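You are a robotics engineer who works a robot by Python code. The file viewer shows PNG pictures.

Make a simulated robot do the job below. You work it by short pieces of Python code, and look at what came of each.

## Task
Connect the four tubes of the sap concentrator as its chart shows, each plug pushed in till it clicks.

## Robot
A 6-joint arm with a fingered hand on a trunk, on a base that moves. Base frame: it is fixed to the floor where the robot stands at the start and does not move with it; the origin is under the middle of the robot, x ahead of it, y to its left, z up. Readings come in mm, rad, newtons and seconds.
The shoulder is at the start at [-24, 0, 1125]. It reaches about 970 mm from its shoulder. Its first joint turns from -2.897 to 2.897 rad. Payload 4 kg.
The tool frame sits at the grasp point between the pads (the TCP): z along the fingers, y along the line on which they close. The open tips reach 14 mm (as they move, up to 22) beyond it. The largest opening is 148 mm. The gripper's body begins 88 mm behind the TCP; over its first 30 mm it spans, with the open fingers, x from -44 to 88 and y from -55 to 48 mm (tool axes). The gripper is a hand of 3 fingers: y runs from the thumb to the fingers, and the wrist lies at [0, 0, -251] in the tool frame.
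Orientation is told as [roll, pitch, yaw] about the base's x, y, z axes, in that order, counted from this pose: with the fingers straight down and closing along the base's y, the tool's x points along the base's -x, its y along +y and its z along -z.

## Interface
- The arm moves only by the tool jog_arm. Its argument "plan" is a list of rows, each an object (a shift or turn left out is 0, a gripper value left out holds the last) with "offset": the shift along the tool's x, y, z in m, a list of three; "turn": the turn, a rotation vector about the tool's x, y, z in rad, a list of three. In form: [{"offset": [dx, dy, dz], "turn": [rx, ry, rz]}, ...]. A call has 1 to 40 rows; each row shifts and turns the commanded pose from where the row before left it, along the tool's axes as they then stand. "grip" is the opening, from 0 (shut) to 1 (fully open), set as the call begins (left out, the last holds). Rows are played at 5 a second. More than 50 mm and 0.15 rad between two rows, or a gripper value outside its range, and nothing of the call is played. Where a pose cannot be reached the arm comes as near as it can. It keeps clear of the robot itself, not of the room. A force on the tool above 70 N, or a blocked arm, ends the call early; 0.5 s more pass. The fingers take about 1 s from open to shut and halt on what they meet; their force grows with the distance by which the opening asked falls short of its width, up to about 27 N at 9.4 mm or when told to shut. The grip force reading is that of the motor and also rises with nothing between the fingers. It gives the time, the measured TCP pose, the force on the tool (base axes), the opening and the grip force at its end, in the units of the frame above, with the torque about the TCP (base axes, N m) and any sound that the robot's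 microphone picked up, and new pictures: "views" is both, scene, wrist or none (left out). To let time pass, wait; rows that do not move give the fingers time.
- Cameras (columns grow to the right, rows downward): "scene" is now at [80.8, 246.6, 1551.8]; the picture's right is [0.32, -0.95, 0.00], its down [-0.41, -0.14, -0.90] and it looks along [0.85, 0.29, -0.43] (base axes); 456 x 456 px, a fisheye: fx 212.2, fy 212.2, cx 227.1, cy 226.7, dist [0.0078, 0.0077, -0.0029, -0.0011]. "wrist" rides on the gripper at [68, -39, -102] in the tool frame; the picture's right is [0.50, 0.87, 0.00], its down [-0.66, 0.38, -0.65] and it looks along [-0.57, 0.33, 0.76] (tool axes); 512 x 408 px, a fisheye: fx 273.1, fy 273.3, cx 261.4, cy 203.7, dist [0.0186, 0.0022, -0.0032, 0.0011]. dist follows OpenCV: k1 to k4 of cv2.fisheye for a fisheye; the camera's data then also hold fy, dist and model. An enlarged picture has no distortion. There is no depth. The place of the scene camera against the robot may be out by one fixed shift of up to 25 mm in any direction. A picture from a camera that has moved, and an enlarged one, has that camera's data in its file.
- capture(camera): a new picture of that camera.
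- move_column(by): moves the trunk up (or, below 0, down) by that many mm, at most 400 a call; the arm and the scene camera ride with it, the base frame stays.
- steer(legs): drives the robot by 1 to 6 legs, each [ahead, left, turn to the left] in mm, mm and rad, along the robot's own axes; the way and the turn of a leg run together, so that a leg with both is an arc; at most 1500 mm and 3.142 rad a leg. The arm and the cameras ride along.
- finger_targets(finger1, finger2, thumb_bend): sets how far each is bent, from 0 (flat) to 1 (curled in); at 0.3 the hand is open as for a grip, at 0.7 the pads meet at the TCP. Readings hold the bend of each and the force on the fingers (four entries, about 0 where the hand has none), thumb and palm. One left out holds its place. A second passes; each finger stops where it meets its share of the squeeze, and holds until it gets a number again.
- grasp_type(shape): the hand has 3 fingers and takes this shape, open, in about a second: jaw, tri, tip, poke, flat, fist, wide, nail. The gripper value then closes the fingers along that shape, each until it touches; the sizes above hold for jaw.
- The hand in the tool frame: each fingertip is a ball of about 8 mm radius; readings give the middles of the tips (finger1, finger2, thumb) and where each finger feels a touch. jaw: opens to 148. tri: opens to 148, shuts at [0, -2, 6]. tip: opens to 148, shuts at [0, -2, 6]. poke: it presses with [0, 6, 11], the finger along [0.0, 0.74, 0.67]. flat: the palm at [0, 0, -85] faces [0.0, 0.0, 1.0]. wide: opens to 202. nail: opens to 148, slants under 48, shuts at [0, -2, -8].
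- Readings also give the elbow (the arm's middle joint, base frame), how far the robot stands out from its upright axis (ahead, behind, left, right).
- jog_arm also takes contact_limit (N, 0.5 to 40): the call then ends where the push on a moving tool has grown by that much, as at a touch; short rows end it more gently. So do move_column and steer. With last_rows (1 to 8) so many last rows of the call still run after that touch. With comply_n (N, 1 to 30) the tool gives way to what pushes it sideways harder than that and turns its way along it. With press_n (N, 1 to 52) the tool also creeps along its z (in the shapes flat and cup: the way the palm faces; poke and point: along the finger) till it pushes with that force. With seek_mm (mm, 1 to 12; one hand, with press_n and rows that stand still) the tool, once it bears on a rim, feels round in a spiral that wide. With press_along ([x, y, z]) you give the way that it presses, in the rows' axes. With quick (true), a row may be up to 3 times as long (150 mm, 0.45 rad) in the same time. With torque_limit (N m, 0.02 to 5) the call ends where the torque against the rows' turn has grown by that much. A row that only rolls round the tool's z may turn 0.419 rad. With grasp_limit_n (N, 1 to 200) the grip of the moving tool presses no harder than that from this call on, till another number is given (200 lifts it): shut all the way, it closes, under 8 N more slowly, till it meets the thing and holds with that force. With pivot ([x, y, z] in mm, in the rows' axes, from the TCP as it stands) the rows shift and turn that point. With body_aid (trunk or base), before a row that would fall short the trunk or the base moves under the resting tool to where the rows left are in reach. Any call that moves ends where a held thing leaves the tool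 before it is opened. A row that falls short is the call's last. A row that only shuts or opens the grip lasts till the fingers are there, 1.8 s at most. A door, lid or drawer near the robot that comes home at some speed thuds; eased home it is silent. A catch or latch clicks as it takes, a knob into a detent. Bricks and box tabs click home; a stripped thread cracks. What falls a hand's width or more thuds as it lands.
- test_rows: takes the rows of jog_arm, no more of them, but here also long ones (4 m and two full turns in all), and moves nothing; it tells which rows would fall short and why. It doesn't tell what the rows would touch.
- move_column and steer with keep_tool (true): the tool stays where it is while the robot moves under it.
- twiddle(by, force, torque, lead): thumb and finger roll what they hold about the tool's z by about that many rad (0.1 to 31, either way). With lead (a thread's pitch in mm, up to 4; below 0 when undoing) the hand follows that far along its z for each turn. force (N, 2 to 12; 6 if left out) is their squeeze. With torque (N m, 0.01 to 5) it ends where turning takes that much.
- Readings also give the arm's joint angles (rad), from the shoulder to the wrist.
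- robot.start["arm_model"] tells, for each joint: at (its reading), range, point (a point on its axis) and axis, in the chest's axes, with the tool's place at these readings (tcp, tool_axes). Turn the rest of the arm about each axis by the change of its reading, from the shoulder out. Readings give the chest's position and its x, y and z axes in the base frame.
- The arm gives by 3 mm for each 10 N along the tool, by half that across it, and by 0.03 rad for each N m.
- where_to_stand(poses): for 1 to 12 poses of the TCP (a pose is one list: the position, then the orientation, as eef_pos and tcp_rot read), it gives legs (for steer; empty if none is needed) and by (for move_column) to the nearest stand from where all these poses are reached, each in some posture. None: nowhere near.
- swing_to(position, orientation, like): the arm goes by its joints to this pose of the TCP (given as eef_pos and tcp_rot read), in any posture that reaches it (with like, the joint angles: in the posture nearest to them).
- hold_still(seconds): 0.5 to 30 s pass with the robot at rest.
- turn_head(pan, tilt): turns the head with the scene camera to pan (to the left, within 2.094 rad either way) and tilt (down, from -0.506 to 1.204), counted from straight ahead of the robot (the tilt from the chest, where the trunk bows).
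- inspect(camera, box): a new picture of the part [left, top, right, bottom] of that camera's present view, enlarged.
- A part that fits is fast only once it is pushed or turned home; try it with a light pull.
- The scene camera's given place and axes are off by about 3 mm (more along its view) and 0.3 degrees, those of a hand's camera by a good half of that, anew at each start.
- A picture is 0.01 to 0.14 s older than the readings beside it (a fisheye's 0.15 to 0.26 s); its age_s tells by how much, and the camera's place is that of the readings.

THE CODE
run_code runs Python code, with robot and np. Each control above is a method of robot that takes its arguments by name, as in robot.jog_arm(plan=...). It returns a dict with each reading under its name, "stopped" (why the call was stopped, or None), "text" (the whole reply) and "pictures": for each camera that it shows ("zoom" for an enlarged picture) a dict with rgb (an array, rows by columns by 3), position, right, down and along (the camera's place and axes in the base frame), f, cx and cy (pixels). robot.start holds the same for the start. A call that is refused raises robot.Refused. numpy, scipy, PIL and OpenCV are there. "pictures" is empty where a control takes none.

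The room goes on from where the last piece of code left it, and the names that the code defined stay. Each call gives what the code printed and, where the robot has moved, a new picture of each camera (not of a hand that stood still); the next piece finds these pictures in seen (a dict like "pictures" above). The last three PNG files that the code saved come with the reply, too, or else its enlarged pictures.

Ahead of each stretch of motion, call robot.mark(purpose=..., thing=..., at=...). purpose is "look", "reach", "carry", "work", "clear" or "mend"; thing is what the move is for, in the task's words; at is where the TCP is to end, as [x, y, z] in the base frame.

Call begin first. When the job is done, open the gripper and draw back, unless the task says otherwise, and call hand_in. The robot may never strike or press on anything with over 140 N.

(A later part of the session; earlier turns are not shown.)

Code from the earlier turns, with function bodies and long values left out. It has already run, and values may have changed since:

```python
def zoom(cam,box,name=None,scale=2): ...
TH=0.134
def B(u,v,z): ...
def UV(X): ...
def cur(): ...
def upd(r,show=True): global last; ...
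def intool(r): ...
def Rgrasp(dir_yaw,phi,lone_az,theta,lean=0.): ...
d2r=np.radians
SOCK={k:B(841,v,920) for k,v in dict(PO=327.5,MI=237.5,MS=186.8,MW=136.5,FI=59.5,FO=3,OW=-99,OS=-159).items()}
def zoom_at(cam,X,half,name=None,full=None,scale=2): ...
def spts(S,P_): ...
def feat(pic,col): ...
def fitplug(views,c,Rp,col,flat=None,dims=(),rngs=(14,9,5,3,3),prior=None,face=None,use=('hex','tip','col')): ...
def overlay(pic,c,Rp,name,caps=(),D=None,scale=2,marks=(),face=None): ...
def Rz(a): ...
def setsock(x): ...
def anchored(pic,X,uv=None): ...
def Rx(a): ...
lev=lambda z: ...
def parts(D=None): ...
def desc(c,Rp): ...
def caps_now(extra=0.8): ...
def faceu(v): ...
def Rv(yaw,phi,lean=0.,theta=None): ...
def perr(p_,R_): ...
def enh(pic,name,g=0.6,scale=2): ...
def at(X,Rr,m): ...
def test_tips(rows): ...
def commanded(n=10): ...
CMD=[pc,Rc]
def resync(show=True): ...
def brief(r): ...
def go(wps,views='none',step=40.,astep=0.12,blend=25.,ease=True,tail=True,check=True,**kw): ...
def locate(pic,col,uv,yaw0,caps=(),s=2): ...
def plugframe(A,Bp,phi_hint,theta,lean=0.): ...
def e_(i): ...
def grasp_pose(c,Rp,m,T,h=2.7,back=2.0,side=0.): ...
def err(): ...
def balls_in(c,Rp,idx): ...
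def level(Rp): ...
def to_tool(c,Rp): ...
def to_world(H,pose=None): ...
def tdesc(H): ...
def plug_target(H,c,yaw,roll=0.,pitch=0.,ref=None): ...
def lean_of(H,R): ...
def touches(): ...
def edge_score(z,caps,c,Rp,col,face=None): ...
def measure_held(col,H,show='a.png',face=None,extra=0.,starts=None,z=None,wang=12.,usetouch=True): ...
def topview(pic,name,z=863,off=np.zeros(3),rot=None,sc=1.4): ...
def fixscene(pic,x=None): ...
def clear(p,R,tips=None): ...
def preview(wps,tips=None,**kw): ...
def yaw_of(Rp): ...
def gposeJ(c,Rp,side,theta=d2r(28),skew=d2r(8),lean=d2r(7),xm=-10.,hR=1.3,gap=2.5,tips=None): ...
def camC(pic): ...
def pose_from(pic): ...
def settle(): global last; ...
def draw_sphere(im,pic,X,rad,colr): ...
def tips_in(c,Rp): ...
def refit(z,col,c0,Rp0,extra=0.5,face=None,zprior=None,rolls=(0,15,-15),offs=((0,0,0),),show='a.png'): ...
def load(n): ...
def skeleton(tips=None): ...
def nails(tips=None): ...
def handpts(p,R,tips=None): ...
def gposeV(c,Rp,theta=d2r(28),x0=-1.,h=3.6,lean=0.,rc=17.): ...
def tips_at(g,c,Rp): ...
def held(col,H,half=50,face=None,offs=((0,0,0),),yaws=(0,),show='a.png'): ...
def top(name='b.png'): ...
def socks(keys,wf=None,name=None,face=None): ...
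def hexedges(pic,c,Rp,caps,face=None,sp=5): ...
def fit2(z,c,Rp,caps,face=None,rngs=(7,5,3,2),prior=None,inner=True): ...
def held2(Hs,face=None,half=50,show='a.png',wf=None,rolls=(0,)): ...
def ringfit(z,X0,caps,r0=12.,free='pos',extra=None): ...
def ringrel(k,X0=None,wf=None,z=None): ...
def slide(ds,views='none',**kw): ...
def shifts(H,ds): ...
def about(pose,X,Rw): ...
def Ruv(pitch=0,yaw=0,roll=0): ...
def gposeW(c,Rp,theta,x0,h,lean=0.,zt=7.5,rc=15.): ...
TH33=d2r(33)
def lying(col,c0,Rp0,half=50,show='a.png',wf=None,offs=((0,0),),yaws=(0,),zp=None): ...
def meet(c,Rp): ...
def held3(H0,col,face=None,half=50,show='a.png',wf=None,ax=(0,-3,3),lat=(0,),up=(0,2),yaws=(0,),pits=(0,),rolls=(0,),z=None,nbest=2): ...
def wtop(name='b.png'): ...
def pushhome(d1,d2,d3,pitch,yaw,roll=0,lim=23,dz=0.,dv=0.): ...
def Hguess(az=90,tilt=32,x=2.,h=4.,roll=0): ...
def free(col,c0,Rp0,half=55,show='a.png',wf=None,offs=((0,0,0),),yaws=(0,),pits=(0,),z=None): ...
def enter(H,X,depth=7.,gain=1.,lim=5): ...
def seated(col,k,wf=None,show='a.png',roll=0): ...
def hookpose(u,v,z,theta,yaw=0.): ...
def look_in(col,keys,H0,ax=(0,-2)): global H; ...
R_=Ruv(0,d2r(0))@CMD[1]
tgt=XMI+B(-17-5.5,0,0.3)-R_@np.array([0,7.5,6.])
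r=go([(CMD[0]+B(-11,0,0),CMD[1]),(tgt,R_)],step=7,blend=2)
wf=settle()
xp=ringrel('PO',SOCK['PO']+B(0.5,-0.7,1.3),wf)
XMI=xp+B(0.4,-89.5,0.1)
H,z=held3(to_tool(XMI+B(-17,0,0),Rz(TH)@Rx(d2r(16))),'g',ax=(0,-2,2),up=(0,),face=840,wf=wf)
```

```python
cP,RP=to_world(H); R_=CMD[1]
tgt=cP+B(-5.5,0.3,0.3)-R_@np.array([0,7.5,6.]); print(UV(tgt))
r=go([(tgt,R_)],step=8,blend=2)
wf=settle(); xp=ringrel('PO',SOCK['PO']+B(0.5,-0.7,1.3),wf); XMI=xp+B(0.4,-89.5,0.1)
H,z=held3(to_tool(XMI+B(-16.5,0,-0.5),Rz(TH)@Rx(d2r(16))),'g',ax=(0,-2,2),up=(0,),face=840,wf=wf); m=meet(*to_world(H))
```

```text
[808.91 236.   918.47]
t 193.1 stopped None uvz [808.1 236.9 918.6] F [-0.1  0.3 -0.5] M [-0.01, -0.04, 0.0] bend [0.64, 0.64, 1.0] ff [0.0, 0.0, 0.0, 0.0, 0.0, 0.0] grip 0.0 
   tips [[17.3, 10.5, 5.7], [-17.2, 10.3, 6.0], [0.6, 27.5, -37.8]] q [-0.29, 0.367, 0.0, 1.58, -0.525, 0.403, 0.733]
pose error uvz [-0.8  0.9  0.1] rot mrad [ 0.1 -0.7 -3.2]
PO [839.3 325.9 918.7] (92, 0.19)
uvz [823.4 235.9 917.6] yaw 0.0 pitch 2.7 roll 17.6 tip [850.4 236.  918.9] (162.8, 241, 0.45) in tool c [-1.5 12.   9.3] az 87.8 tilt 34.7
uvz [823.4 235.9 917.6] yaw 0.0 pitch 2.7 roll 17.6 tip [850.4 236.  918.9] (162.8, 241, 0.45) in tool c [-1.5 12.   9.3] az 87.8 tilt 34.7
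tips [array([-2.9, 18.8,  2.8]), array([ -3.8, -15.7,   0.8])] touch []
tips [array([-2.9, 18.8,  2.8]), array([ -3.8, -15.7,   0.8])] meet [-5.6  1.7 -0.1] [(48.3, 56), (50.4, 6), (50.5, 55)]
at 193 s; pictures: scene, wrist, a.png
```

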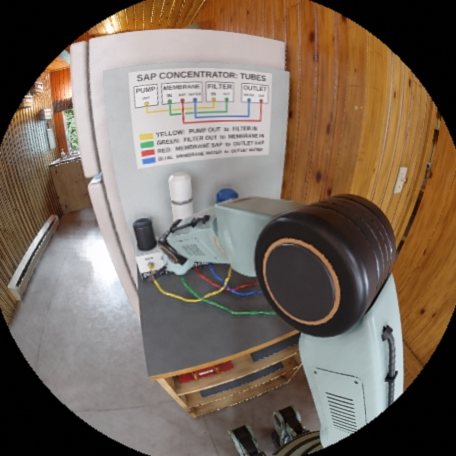

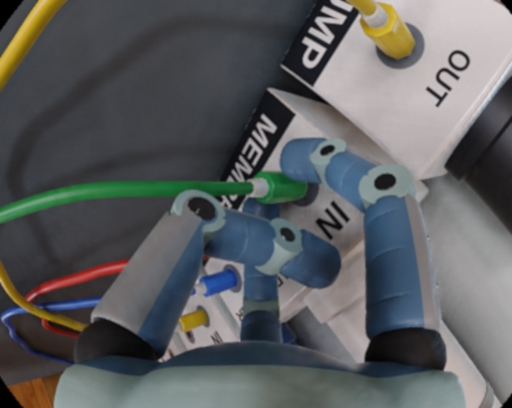

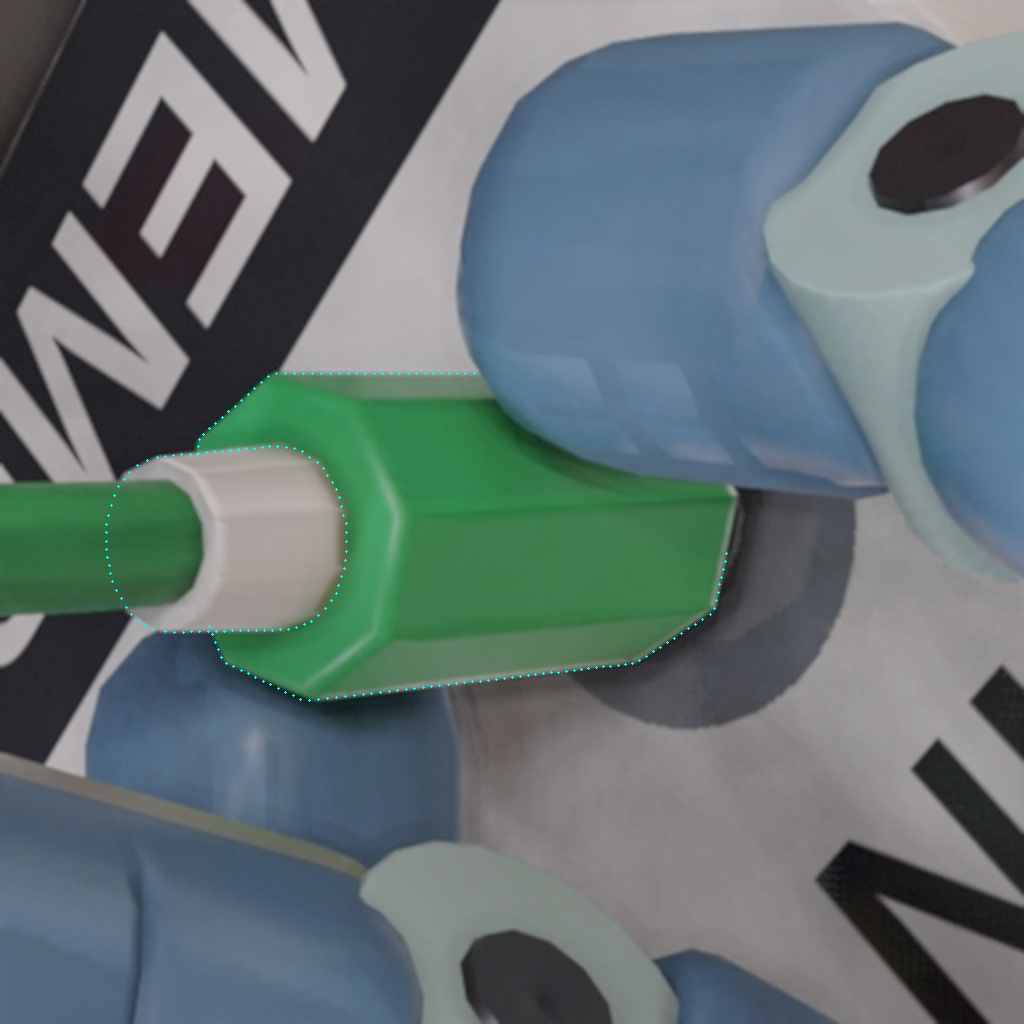

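```python
robot.mark(purpose='work',thing='push green plug into MEMBRANE IN',at=[float(x) for x in CMD[0]+B(26,0,1)])
r=upd(robot.finger_targets(finger1=0.785,finger2=0.785),False); brief(r)
r=pushhome(7,7,12,0,0,dz=1.2,lim=26)
XR=look_in('g',('MI','PO'),Hguess(88,36,3,0,15),ax=(0,-2,2)); print(UV(CMD[0]))
```

```text
t 194.0 stopped None uvz [810.1 236.4 918.9] F [ 5.7 -0.3  1.7] M [0.02, -0.01, -0.01] bend [0.67, 0.67, 1.0] ff [8.4, 8.6, 0.0, 0.0, 0.0, 0.0] grip 7.2 
   tips [[12.9, 5.1, 4.7], [-13.4, 4.3, 6.5], [0.6, 27.5, -37.8]] q [-0.288, 0.368, 0.0, 1.574, -0.522, 0.403, 0.73]
   >> ['mean force: [3.47, 0.26, 0.87]', 'touch: [[6.6, 5.0, 5.3], [-8.3, 4.6, 5.4], -]']
end clearance [(-5.6, 0), (-5.2, 6), (-2.7, 1)]
t 196.7 stopped None uvz [833.3 235.  917.4] F [-10.8   0.1  -4.4] M [-0.01, -0.08, -0.01] bend [0.72, 0.71, 1.0] ff [10.7, 9.9, 0.0, 0.0, 0.0, 0.1] grip 10.5 
   tips [[10.2, -5.7, 0.4], [-11.2, -4.0, 3.3], [-0.1, 27.9, -40.5]] q [-0.278, 0.429, 0.0, 1.468, -0.452, 0.447, 0.648]
   >> ['touch: [[5.2, -3.1, -1.8], [-8.2, -2.1, 0.3], -]']
pose error uvz [-1.6 -1.  -2.3] rot mrad [-1.7  5.3 -4. ]
uvz [829.9 241.1 914.9] yaw 7.8 pitch 3.9 roll 3.1 tip [856.6 244.8 916.7] (89.3, 120, 0.2) in tool c [ 3.3 -4.6 -0.2] az 78.5 tilt 33.0
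uvz [830.2 240.8 914.6] yaw 8.5 pitch 4.4 roll 4.8 tip [856.9 244.8 916.6] (84.2, 115, 0.2) in tool c [ 3.  -4.5  0.3] az 77.7 tilt 32.5
tips [array([ 0.6,  7. , -0.8]), array([  0.2, -14.6,  -3.1])] touch [array([0.5, 1.8, 2.3]), array([  0.4, -11.7,   0.6])]
PO [840.5 325.7 919.5] (88, 0.23)
[834.91 236.   919.67]
at 197 s; pictures: scene, wrist, a.png
```

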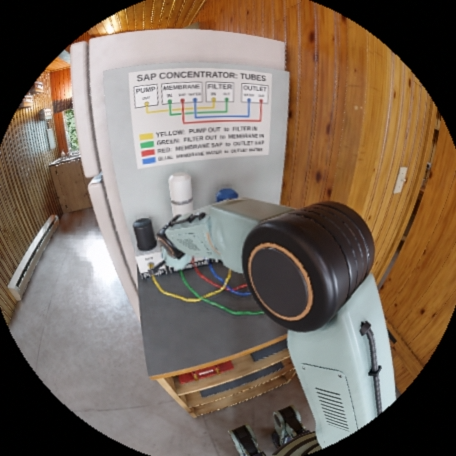

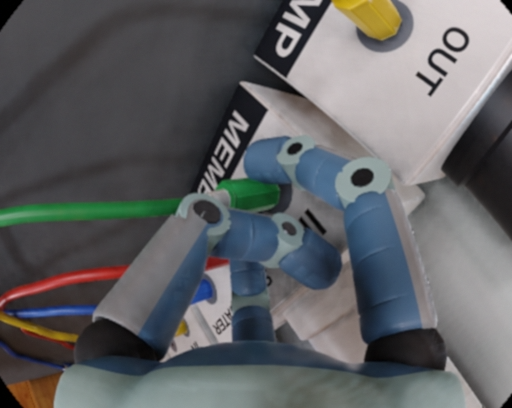

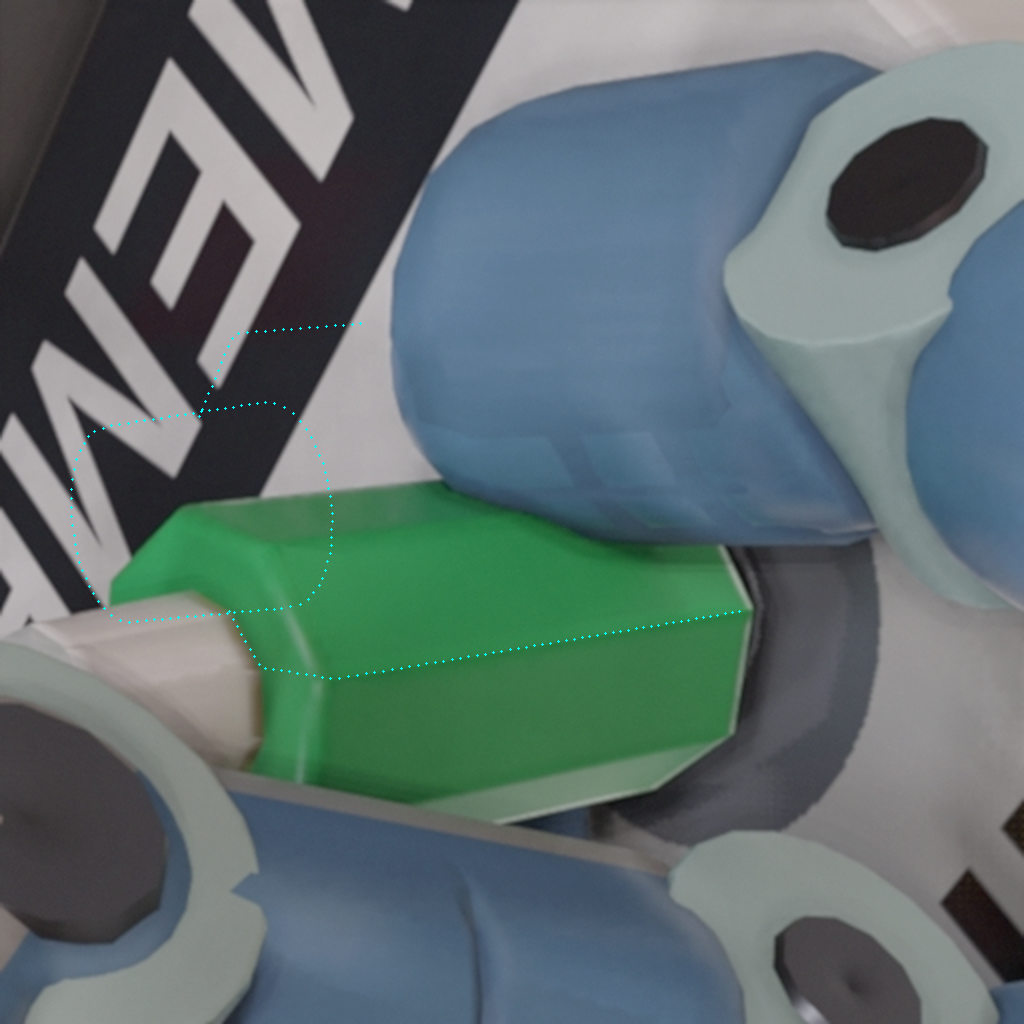

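```python
robot.mark(purpose='mend',thing='green plug in MEMBRANE IN (fingers slid; take it behind the shoulder)',at=[float(x) for x in CMD[0]+B(-40,0,1)])
r=slide([(-4,0,0),(-5,0,0),(-4,0,0)])
r=upd(robot.finger_targets(finger1=0.645,finger2=0.645),False); brief(r)
wf=settle(); xp=ringrel('PO',SOCK['PO']+B(0.5,-0.7,1.3),wf); XMI=xp+B(0.4,-89.5,0.1)
H,z=held3(to_tool(XMI+B(-16.5,0,-0.5),Rz(TH)@Rx(d2r(16))),'g',ax=(0,-2,2),up=(0,),face=840,wf=wf); m=meet(*to_world(H))
```

```text
t 197.7 stopped None uvz [824.1 237.3 915.3] F [ 5.6 -0.4 -6.4] M [0.01, 0.08, 0.02] bend [0.7, 0.68, 1.0] ff [7.6, 8.6, 0.1, 0.0, 0.0, 0.0] grip 8.0 
   tips [[10.1, 0.4, 2.5], [-10.8, 3.2, 5.6], [0.6, 29.1, -38.3]] q [-0.283, 0.405, 0.0, 1.515, -0.483, 0.424, 0.686]
   >> ['touch: [[6.1, 2.7, 1.3], [-8.2, 4.9, 2.0], -]']
pose error uvz [ 2.2  1.3 -4.4] rot mrad [-0.7  3.3 -1. ]
t 199.0 stopped None uvz [821.4 237.2 918.7] F [-3.9 -1.5  0. ] M [0.01, 0.01, 0.01] bend [0.66, 0.64, 1.0] ff [2.6, 2.2, 0.1, 0.0, 0.0, 0.0] grip 2.3 
   tips [[14.1, 7.9, 5.9], [-15.6, 8.6, 6.9], [0.0, 27.5, -38.5]] q [-0.284, 0.396, 0.0, 1.524, -0.487, 0.426, 0.689]
   >> ['mean force: [0.3, -0.32, -1.3]', 'touch: [[15.8, 14.0, 10.4], [-13.7, 12.2, 9.2], -]']
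PO [838.4 325.7 919.7] (89, 0.21)
uvz [822.7 235.  919.7] yaw 1.7 pitch 0.4 roll 16.9 tip [849.7 235.8 919.8] (151.6, 259, 0.48) in tool c [-3.5  2.2  1.6] az 85.7 tilt 37.0
uvz [822.8 234.9 919.5] yaw 2.1 pitch 0.7 roll 16.9 tip [849.8 235.8 919.9] (142.3, 260, 0.46) in tool c [-3.6  2.2  1.7] az 85.3 tilt 36.7
tips [array([ 8.2, 17.1,  0.9]), array([  7.6, -12.5,  -0.9])] touch [array([15.9, 18.4,  1.1]), array([ 12. , -10.9,  -0.5])]
tips [array([ 8.2, 17.1,  0.9]), array([  7.6, -12.5,  -0.9])] meet [ 7.1  3.1 -0.1] [(48.6, 56), (50.3, 55), (50.7, 6)]
at 199 s; pictures: scene, wrist, a.png
```

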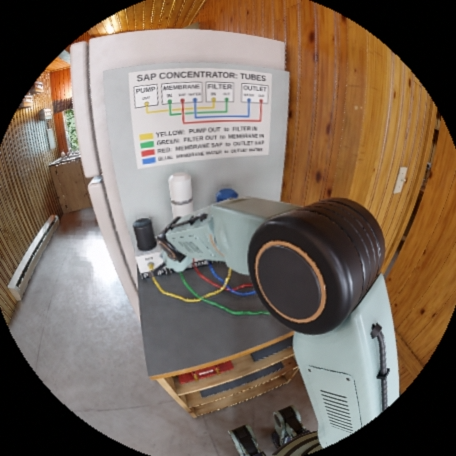

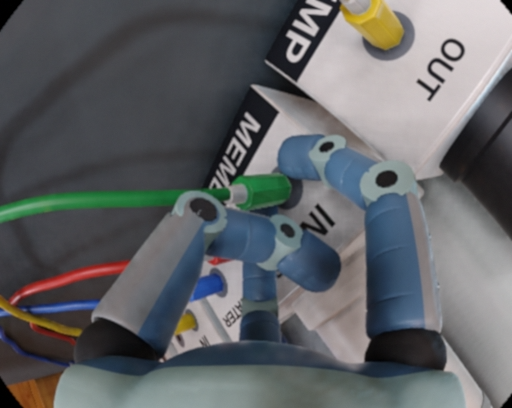

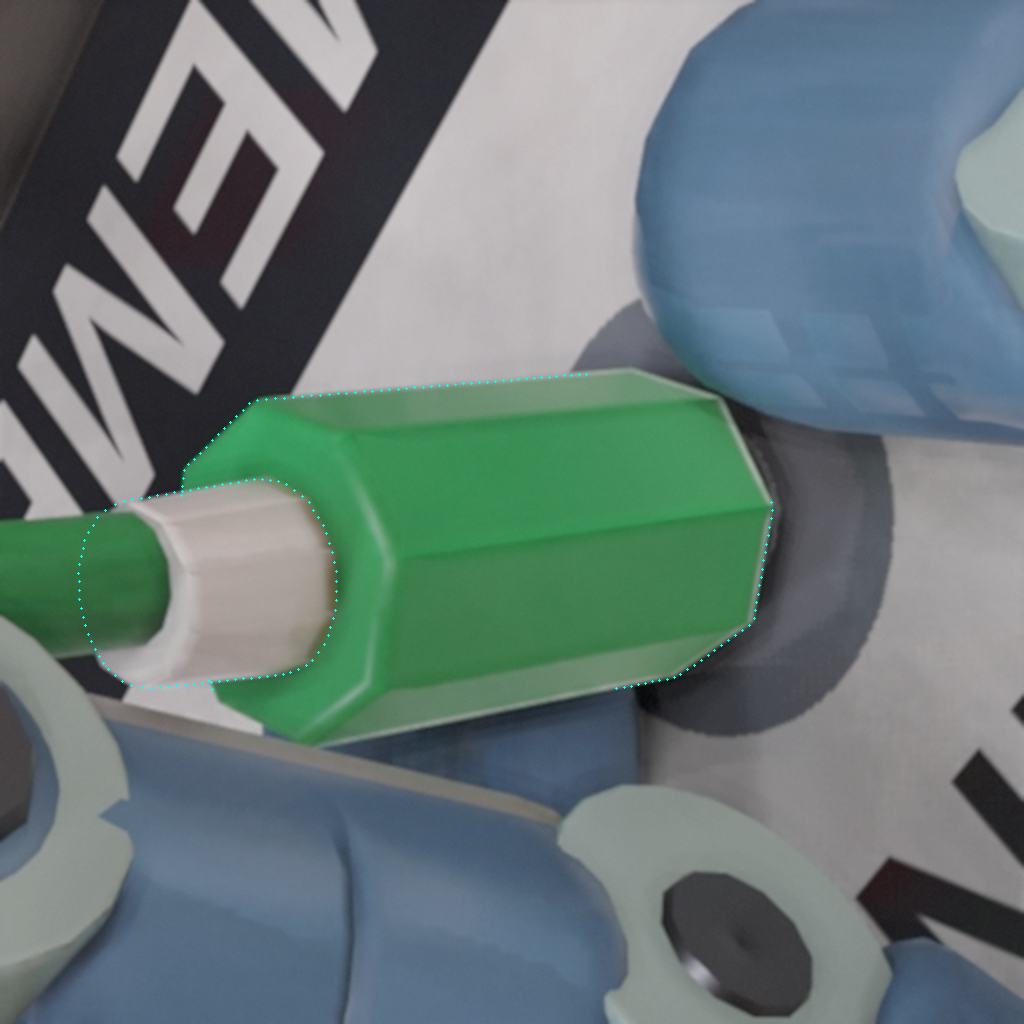

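```python
cP,RP=to_world(H); R_=CMD[1]
tgt=XMI+B(-16.0-18.8,0.0,1.3)-R_@np.array([0,7.5,6.]); print(UV(tgt),UV(CMD[0]))
for i in range(2):
    r=go([(tgt,R_)],step=10,blend=2)
    if not r['stopped']: break
wf=settle(); xp=ringrel('PO',SOCK['PO']+B(0.5,-0.7,1.3),wf); XMI=xp+B(0.4,-89.5,0.1)
H,z=held3(to_tool(XMI+B(-16,0,-0.5),Rz(TH)@Rx(d2r(16))),'g',ax=(0,-2,2),up=(0,),face=840,wf=wf); m=meet(*to_world(H))
```

```text
[794.41 236.43 921.31] [821.91 236.   919.67]
t 200.5 stopped None uvz [793.4 234.2 922. ] F [-0.1  0.6 -0.3] M [0.02, 0.03, -0.02] bend [0.64, 0.64, 1.0] ff [0.1, 0.1, 0.0, 0.0, 0.1, 0.0] grip 0.1 
   tips [[17.0, 10.2, 6.2], [-16.2, 9.7, 5.5], [-0.2, 28.8, -37.4]] q [-0.295, 0.33, 0.0, 1.634, -0.555, 0.393, 0.766]
pose error uvz [-1.  -2.2  0.7] rot mrad [-1.8  1.3 -2.1]
PO [839.8 325.1 919.7] (95, 0.19)
uvz [824.4 235.  919.6] yaw 1.9 pitch 2.2 roll 18.3 tip [851.3 235.9 920.7] (103.2, 134, 0.43) in tool c [ 0.3 21.3 19.9] az 85.5 tilt 35.3
uvz [824.4 235.  919.6] yaw 1.9 pitch 2.2 roll 18.3 tip [851.3 235.9 920.7] (103.2, 134, 0.43) in tool c [ 0.3 21.3 19.9] az 85.5 tilt 35.3
tips [array([-16.1,  17.6,   4.8]), array([-19. , -15.5,   3.6])] touch []
tips [array([-16.1,  17.6,   4.8]), array([-19. , -15.5,   3.6])] meet [-19.4   0.8   2.6] [(53.0, 56), (54.5, 55), (55.2, 6)]
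at 200 s; pictures: scene, wrist, a.png
```

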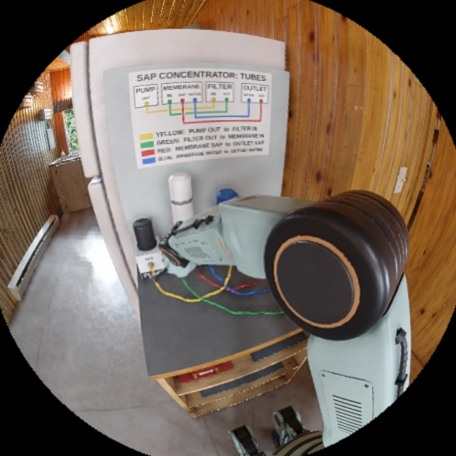

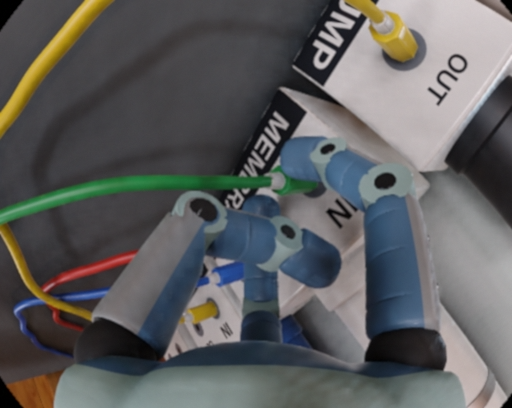

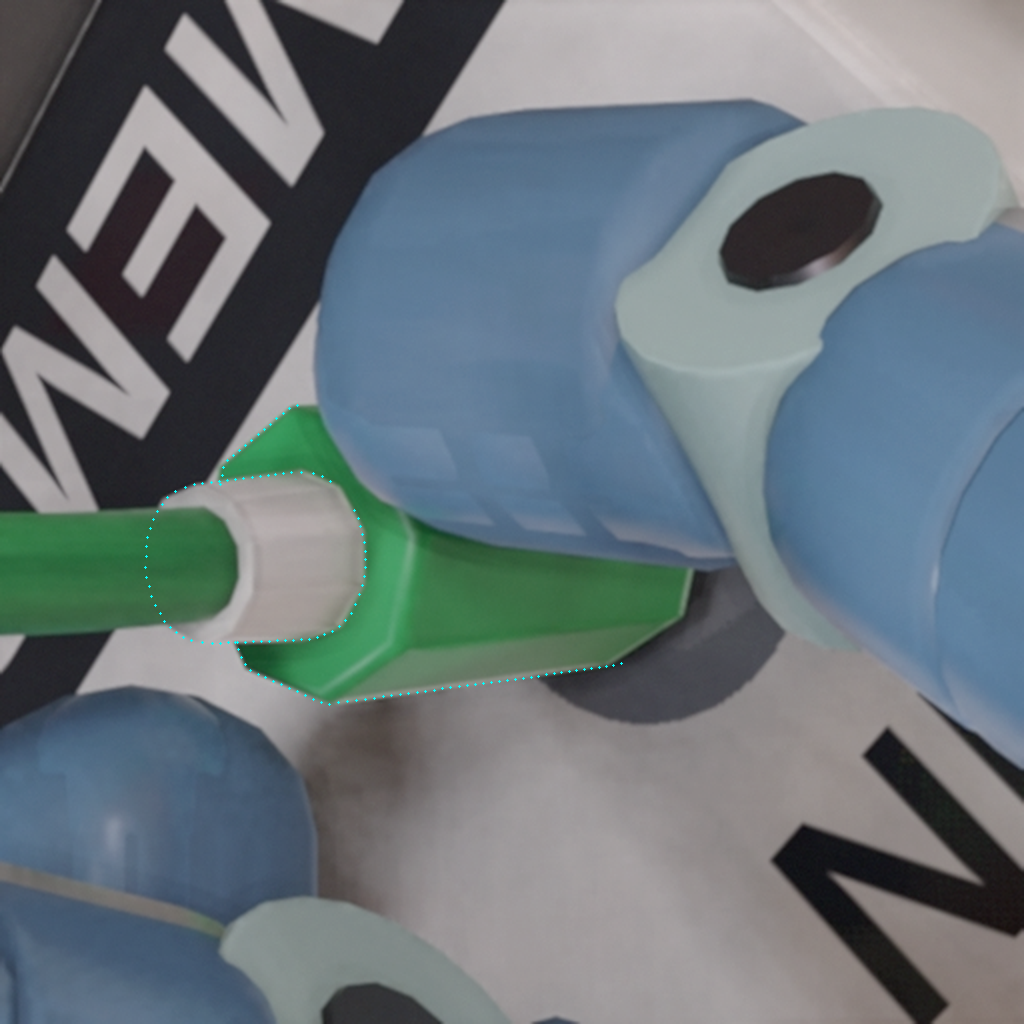

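```python
robot.mark(purpose='work',thing='push green plug into MEMBRANE IN',at=[float(x) for x in CMD[0]+B(24,0,0)])
r=slide([(0.5,0.5,-1.3)])
r=upd(robot.finger_targets(finger1=0.75,finger2=0.75),False); brief(r)
r=slide([(2.5,0,0.1)]*7,contact_limit=24)
wf=settle(); xp=ringrel('PO',SOCK['PO']+B(0.5,-0.7,1.3),wf); XMI=xp+B(0.4,-89.5,0.1)
H,z=held3(to_tool(XMI+B(-15,0,-0.5),Rz(TH)@Rx(d2r(16))),'g',ax=(0,-2,2),up=(0,),face=840,wf=wf)
```

```text
t 201.1 stopped None uvz [795.3 236.6 921.4] F [0.1 0.3 0.4] M [-0.02, -0.02, -0.01] bend [0.64, 0.64, 1.0] ff [0.0, 0.0, 0.0, 0.1, 0.1, 0.0] grip 0.0 
   tips [[17.0, 10.2, 6.2], [-16.2, 9.7, 5.5], [-0.2, 28.8, -37.4]] q [-0.297, 0.333, 0.0, 1.628, -0.555, 0.394, 0.768]
pose error uvz [ 0.4 -0.4  1.4] rot mrad [-1.8  1.3 -2.1]
t 202.2 stopped None uvz [797.5 235.8 920.8] F [4.2 0.2 0.4] M [-0.01, 0.0, -0.03] bend [0.7, 0.69, 1.0] ff [7.0, 7.7, 0.0, 0.0, 0.0, 0.0] grip 7.6 
   tips [[8.5, 2.9, 3.5], [-10.3, 3.2, 3.8], [1.1, 28.2, -39.4]] q [-0.297, 0.337, 0.0, 1.625, -0.553, 0.394, 0.766]
   >> ['mean force: [2.67, -0.18, 0.09]', 'touch: [[3.8, 3.5, 6.2], [-4.8, 3.7, 6.8], -]']
t 203.9 stopped None uvz [804.3 236.7 923.4] F [-14.3  -0.7   2.5] M [-0.01, 0.01, 0.0] bend [0.73, 0.72, 1.0] ff [15.1, 15.0, 0.1, 0.1, 0.0, 0.0] grip 15.3 
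   tips [[7.8, -4.5, 2.0], [-10.9, -3.4, 0.9], [-0.7, 29.0, -38.7]] q [-0.291, 0.363, 0.0, 1.574, -0.513, 0.417, 0.723]
   >> ['touch: [[4.9, -2.0, 2.2], [-7.4, -1.9, 3.1], -]']
pose error uvz [-8.1 -0.3  2.7] rot mrad [-2.7  4.3 -3. ]
PO [840.6 325.2 918.6] (91, 0.19)
uvz [794.4 258.9 936.9] yaw -13.1 pitch -7.2 roll -7.1 tip [820.5 252.8 933.5] (68.0, 127, 0.76) in tool c [ 21.5  -1.8 -19.2] az 106.0 tilt 42.8
uvz [820.5 238.8 921.6] yaw -6.2 pitch -1.3 roll 11.8 tip [847.3 235.9 921. ] (39.7, 85, 0.37) in tool c [ 1.6 10.8  8.4] az 95.8 tilt 38.1
tips [array([ 13. , -10.5, -19.1]), array([ 16.9, -28.8, -18.4])] touch [array([ 15.6, -13. , -17.9]), array([ 18.7, -24.9, -19.1])]
at 204 s; pictures: scene, wrist, a.png
```

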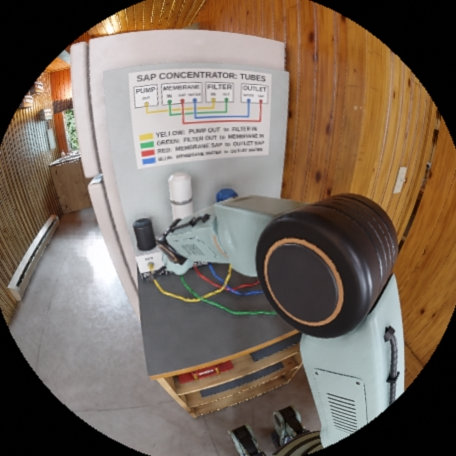

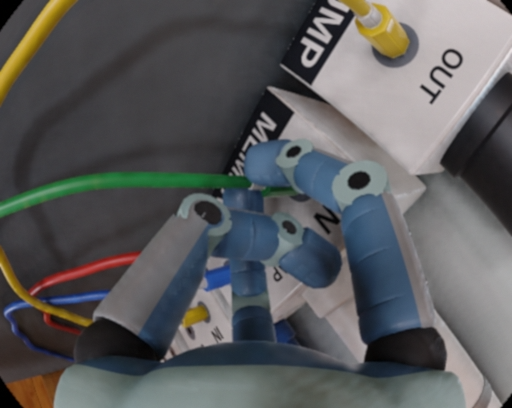

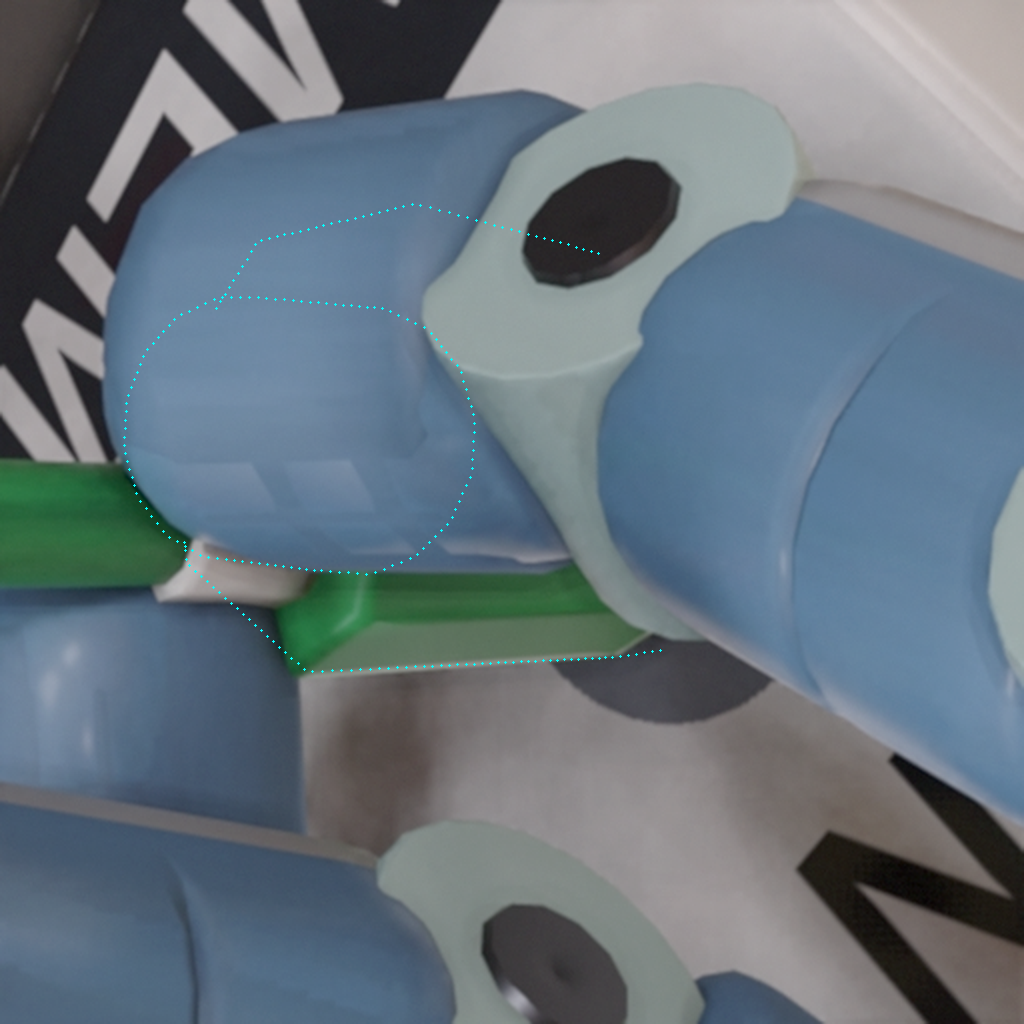

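```python
r=slide([(2.5,0,-0.3)]*4,contact_limit=14)
wf=settle(); zz=zoom_at('wrist',XMI+B(-15,0,0),55,'a.png',wf)
```

```text
t 205.0 stopped None uvz [810.2 236.3 922.6] F [-24.4  -1.4   6. ] M [0.0, 0.08, -0.05] bend [0.74, 0.73, 1.0] ff [17.6, 20.4, 0.0, 0.0, 0.0, 0.1] grip 19.3 
   tips [[7.6, -10.4, -1.5], [-10.3, -8.5, -0.7], [-0.7, 29.0, -38.7]] q [-0.29, 0.384, 0.0, 1.541, -0.494, 0.431, 0.7]
   >> ['touch: [[3.5, -6.3, 0.8], [-6.9, -5.7, 1.4], -]']
pose error uvz [-12.2  -0.7   3.1] rot mrad [-2.7  5.3 -5. ]
at 205 s; pictures: scene, wrist, a.png
```

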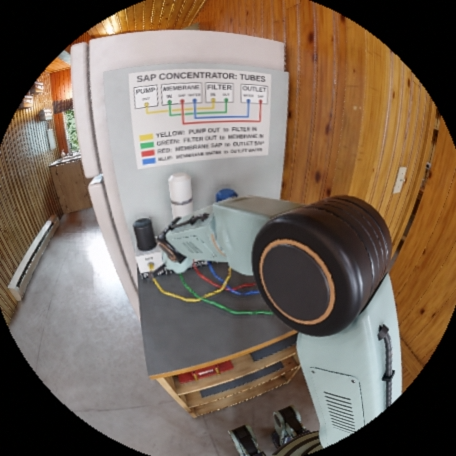

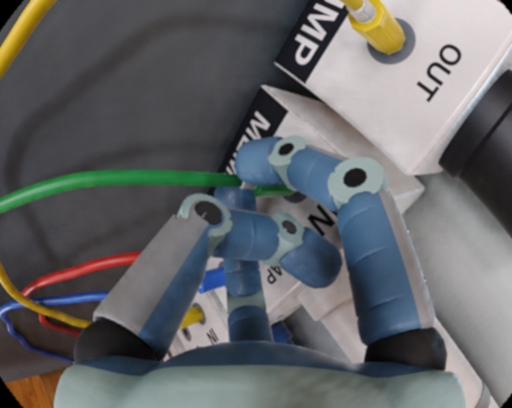

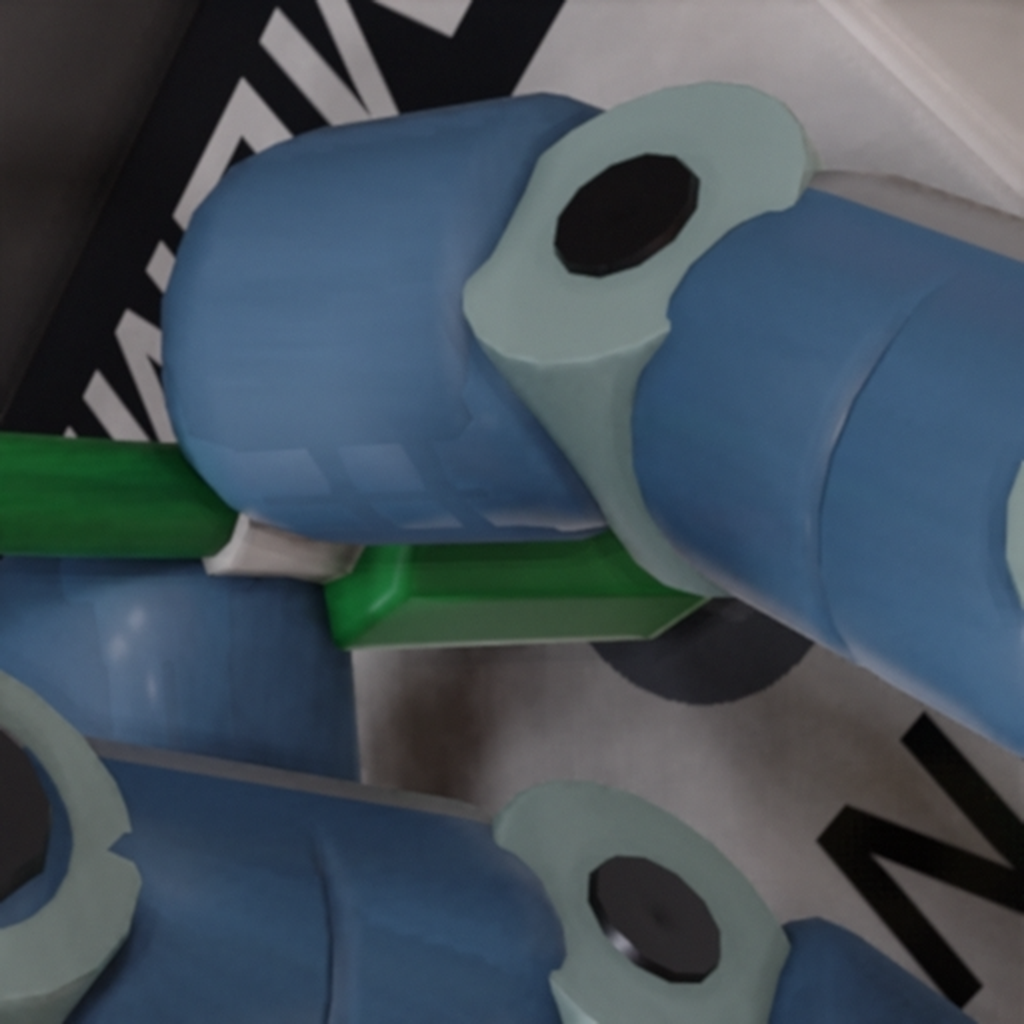

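```python
r=slide([(0,0.2,1.0),(0,0.2,1.0),(0,0.1,1.0),(0,0,0),(0,0,0)],contact_limit=20)
wf=settle(); zz=zoom_at('wrist',XMI+B(-15,0,0),55,'a.png',wf)
```

```text
t 206.1 stopped None uvz [813.9 238.2 923.7] F [-17.6  -3.7   2.8] M [-0.04, 0.06, 0.02] bend [0.74, 0.73, 1.0] ff [13.5, 17.8, 0.0, 0.0, 0.0, 0.0] grip 15.6 
   tips [[7.9, -8.5, -0.8], [-10.5, -8.5, 0.5], [0.1, 27.7, -39.2]] q [-0.29, 0.386, 0.0, 1.529, -0.485, 0.44, 0.691]
   >> ['mean force: [-17.31, -5.74, 2.64]', 'touch: [[4.1, -5.8, 1.3], [-8.4, -6.0, 1.5], -]', 'heard: snap']
pose error uvz [-8.5  0.8  1.2] rot mrad [-0.7  6.3 -3.9]
at 206 s; pictures: scene, wrist, a.png
```

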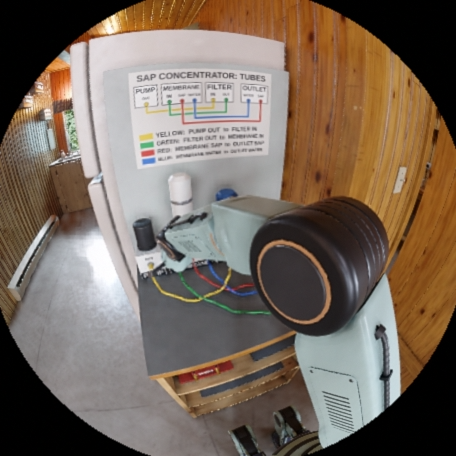

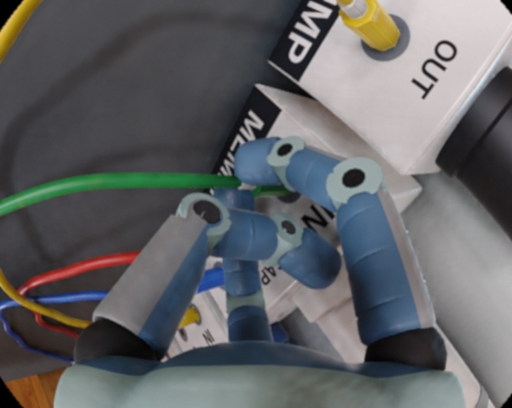

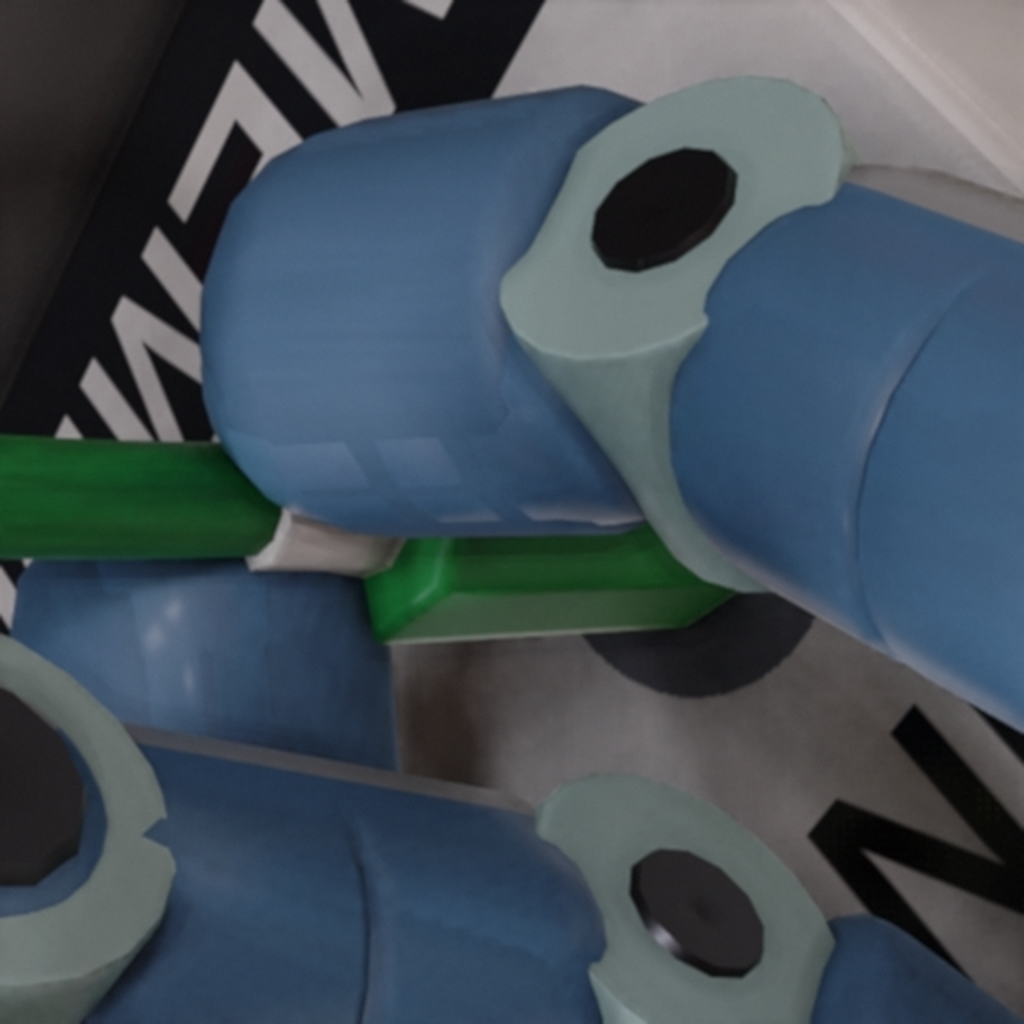

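```python
r=slide([(-5,-0.3,-0.5),(-6,-0.3,-0.6),(-6,0,-0.6),(-5,0,-0.4),(-2.5,0,0)])
robot.mark(purpose='clear',thing='green plug in MEMBRANE IN',at=[float(x) for x in CMD[0]+B(-20,0,40)])
r=upd(robot.finger_targets(finger1=0.615,finger2=0.615),False); brief(r)
seated('g','MI',roll=16,show='c.png')
_=top()
```

```text
t 207.5 stopped None uvz [800.3 236.9 921. ] F [ 7.1  0.4 -0.1] M [-0.01, -0.04, 0.0] bend [0.7, 0.7, 1.0] ff [6.7, 7.1, 0.0, 0.0, 0.1, 0.0] grip 6.7 
   tips [[8.6, 3.2, 4.2], [-9.6, 2.4, 3.8], [0.1, 28.6, -39.8]] q [-0.295, 0.346, 0.0, 1.611, -0.546, 0.396, 0.757]
   >> ['touch: [[2.9, 3.0, 4.3], [-4.8, 3.8, 4.2], -]']
pose error uvz [2.4 0.1 0.6] rot mrad [ 2.1 -0.8 -2.2]
t 208.7 stopped None uvz [797.3 236.3 920.7] F [-0.1  0.8 -0.1] M [0.0, 0.03, -0.02] bend [0.61, 0.61, 1.0] ff [0.0, 0.0, 0.0, 0.1, 0.0, 0.0] grip 0.1 
   tips [[22.5, 11.7, 5.8], [-21.9, 11.5, 6.4], [-0.3, 28.6, -39.4]] q [-0.295, 0.342, 0.0, 1.616, -0.546, 0.396, 0.759]
   >> ['mean force: [1.49, 0.06, -0.15]']
g uvz [830.2 235.1 918.6] yaw 2.1 pitch 4.9 roll 18.0 (98.5, 182, 0.69) | ring (array([839.6, 237. , 920.6]), (31, 0.13), 'rel', array([-9.4, -1.9, -2. ]))
at 209 s; pictures: scene, wrist, c.png, b.png
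```

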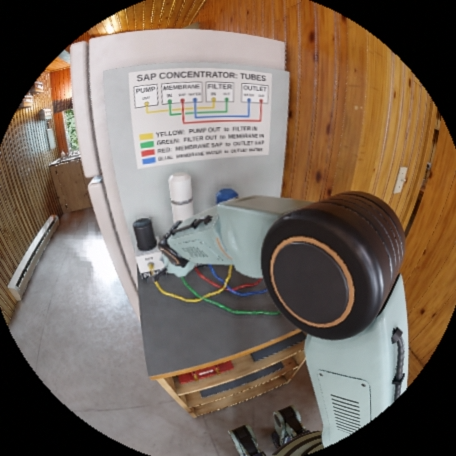

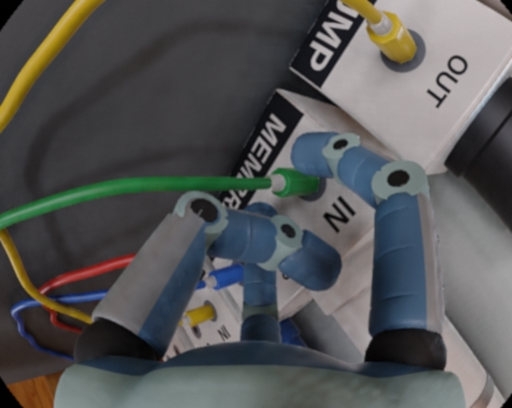

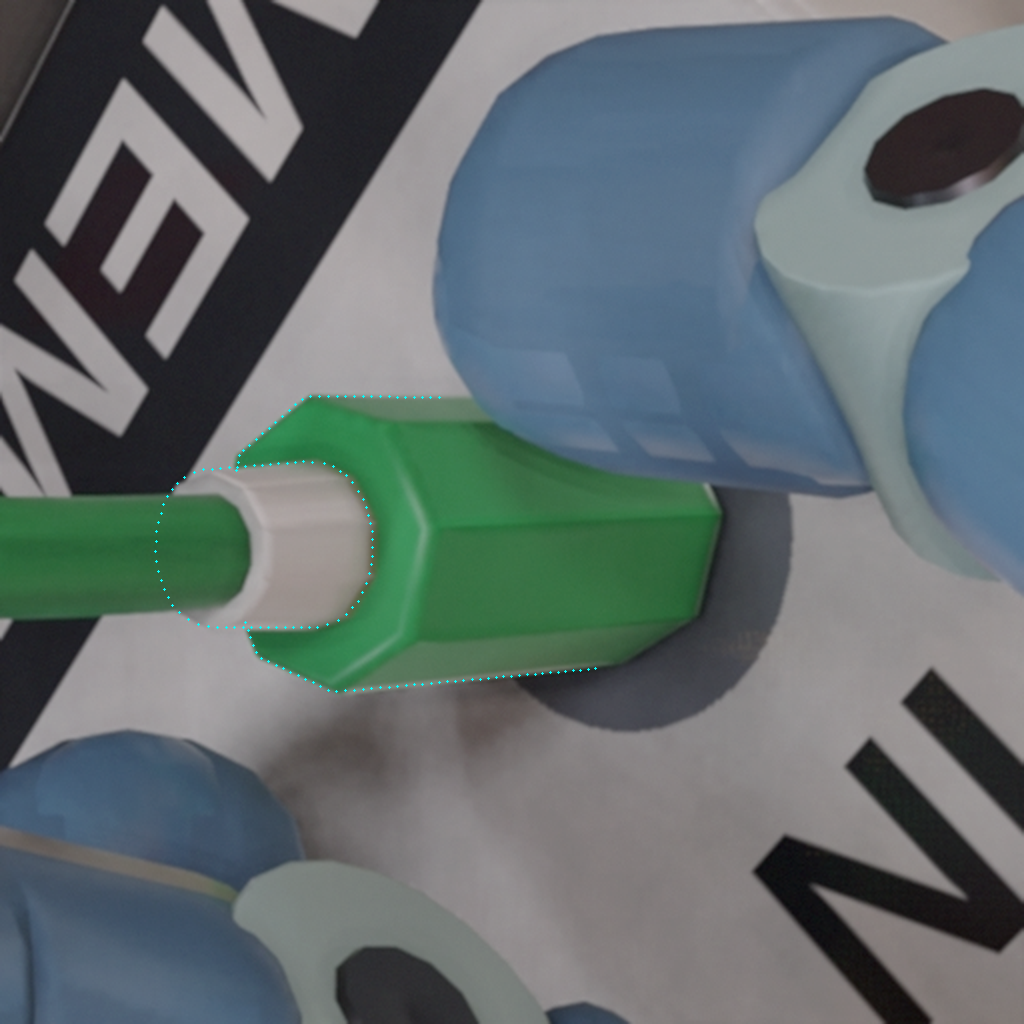

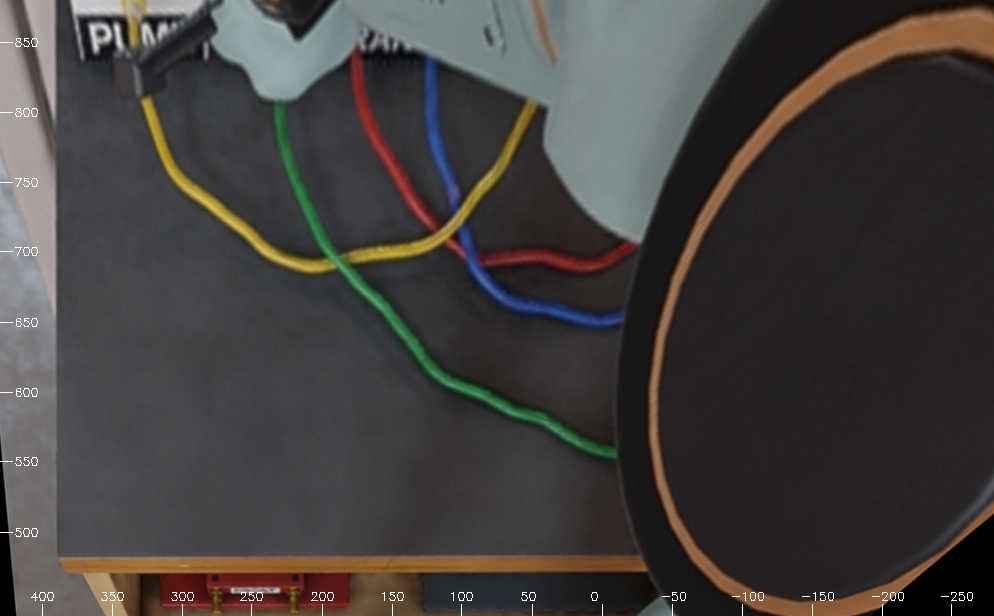

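```python
Rw_=Rgrasp(d2r(-35),np.pi/2,0.,TH33,0.)
ws=[(CMD[0]+B(-6,0,10),CMD[1]),(CMD[0]+B(-14,-4,38),CMD[1]),(B(730,10,965),Rw_)]
robot.mark(purpose='reach',thing='blue tube, right plug',at=[float(x) for x in B(708,-172,871)])
preview(ws,step=34,blend=12)
r=go(ws,step=34,blend=12)
_=top()
zz=fixscene(zoom('scene',[245,240,335,330],'c.png'))
```

```text
10 rows; table (66.7, 56) box (25.9, 54) wall [425.5, 417.3, 388.4] (213.6, 10) | end ([(95.9, 56), (96.5, 55), (97.9, 6)], [(78.2, 0), (80.9, 54), (81.5, 1)], [(213.6, 10)])
every row is in reach
t 211.3 stopped None uvz [729.4  13.9 965.6] F [-0.4 -0.6  0.1] M [0.04, 0.02, 0.02] bend [0.61, 0.61, 1.0] ff [0.0, 0.0, 0.0, 0.0, 0.1, 0.0] grip 0.1 
   tips [[22.5, 11.7, 5.8], [-21.9, 11.5, 6.4], [-0.6, 28.9, -38.2]] q [-0.012, 0.154, 0.0, 1.735, -0.564, 0.639, 1.011]
pose error uvz [-0.6  3.9  0.6] rot mrad [-0.  -0.   0.7]
at 211 s; pictures: scene, wrist, b.png, c.png
```

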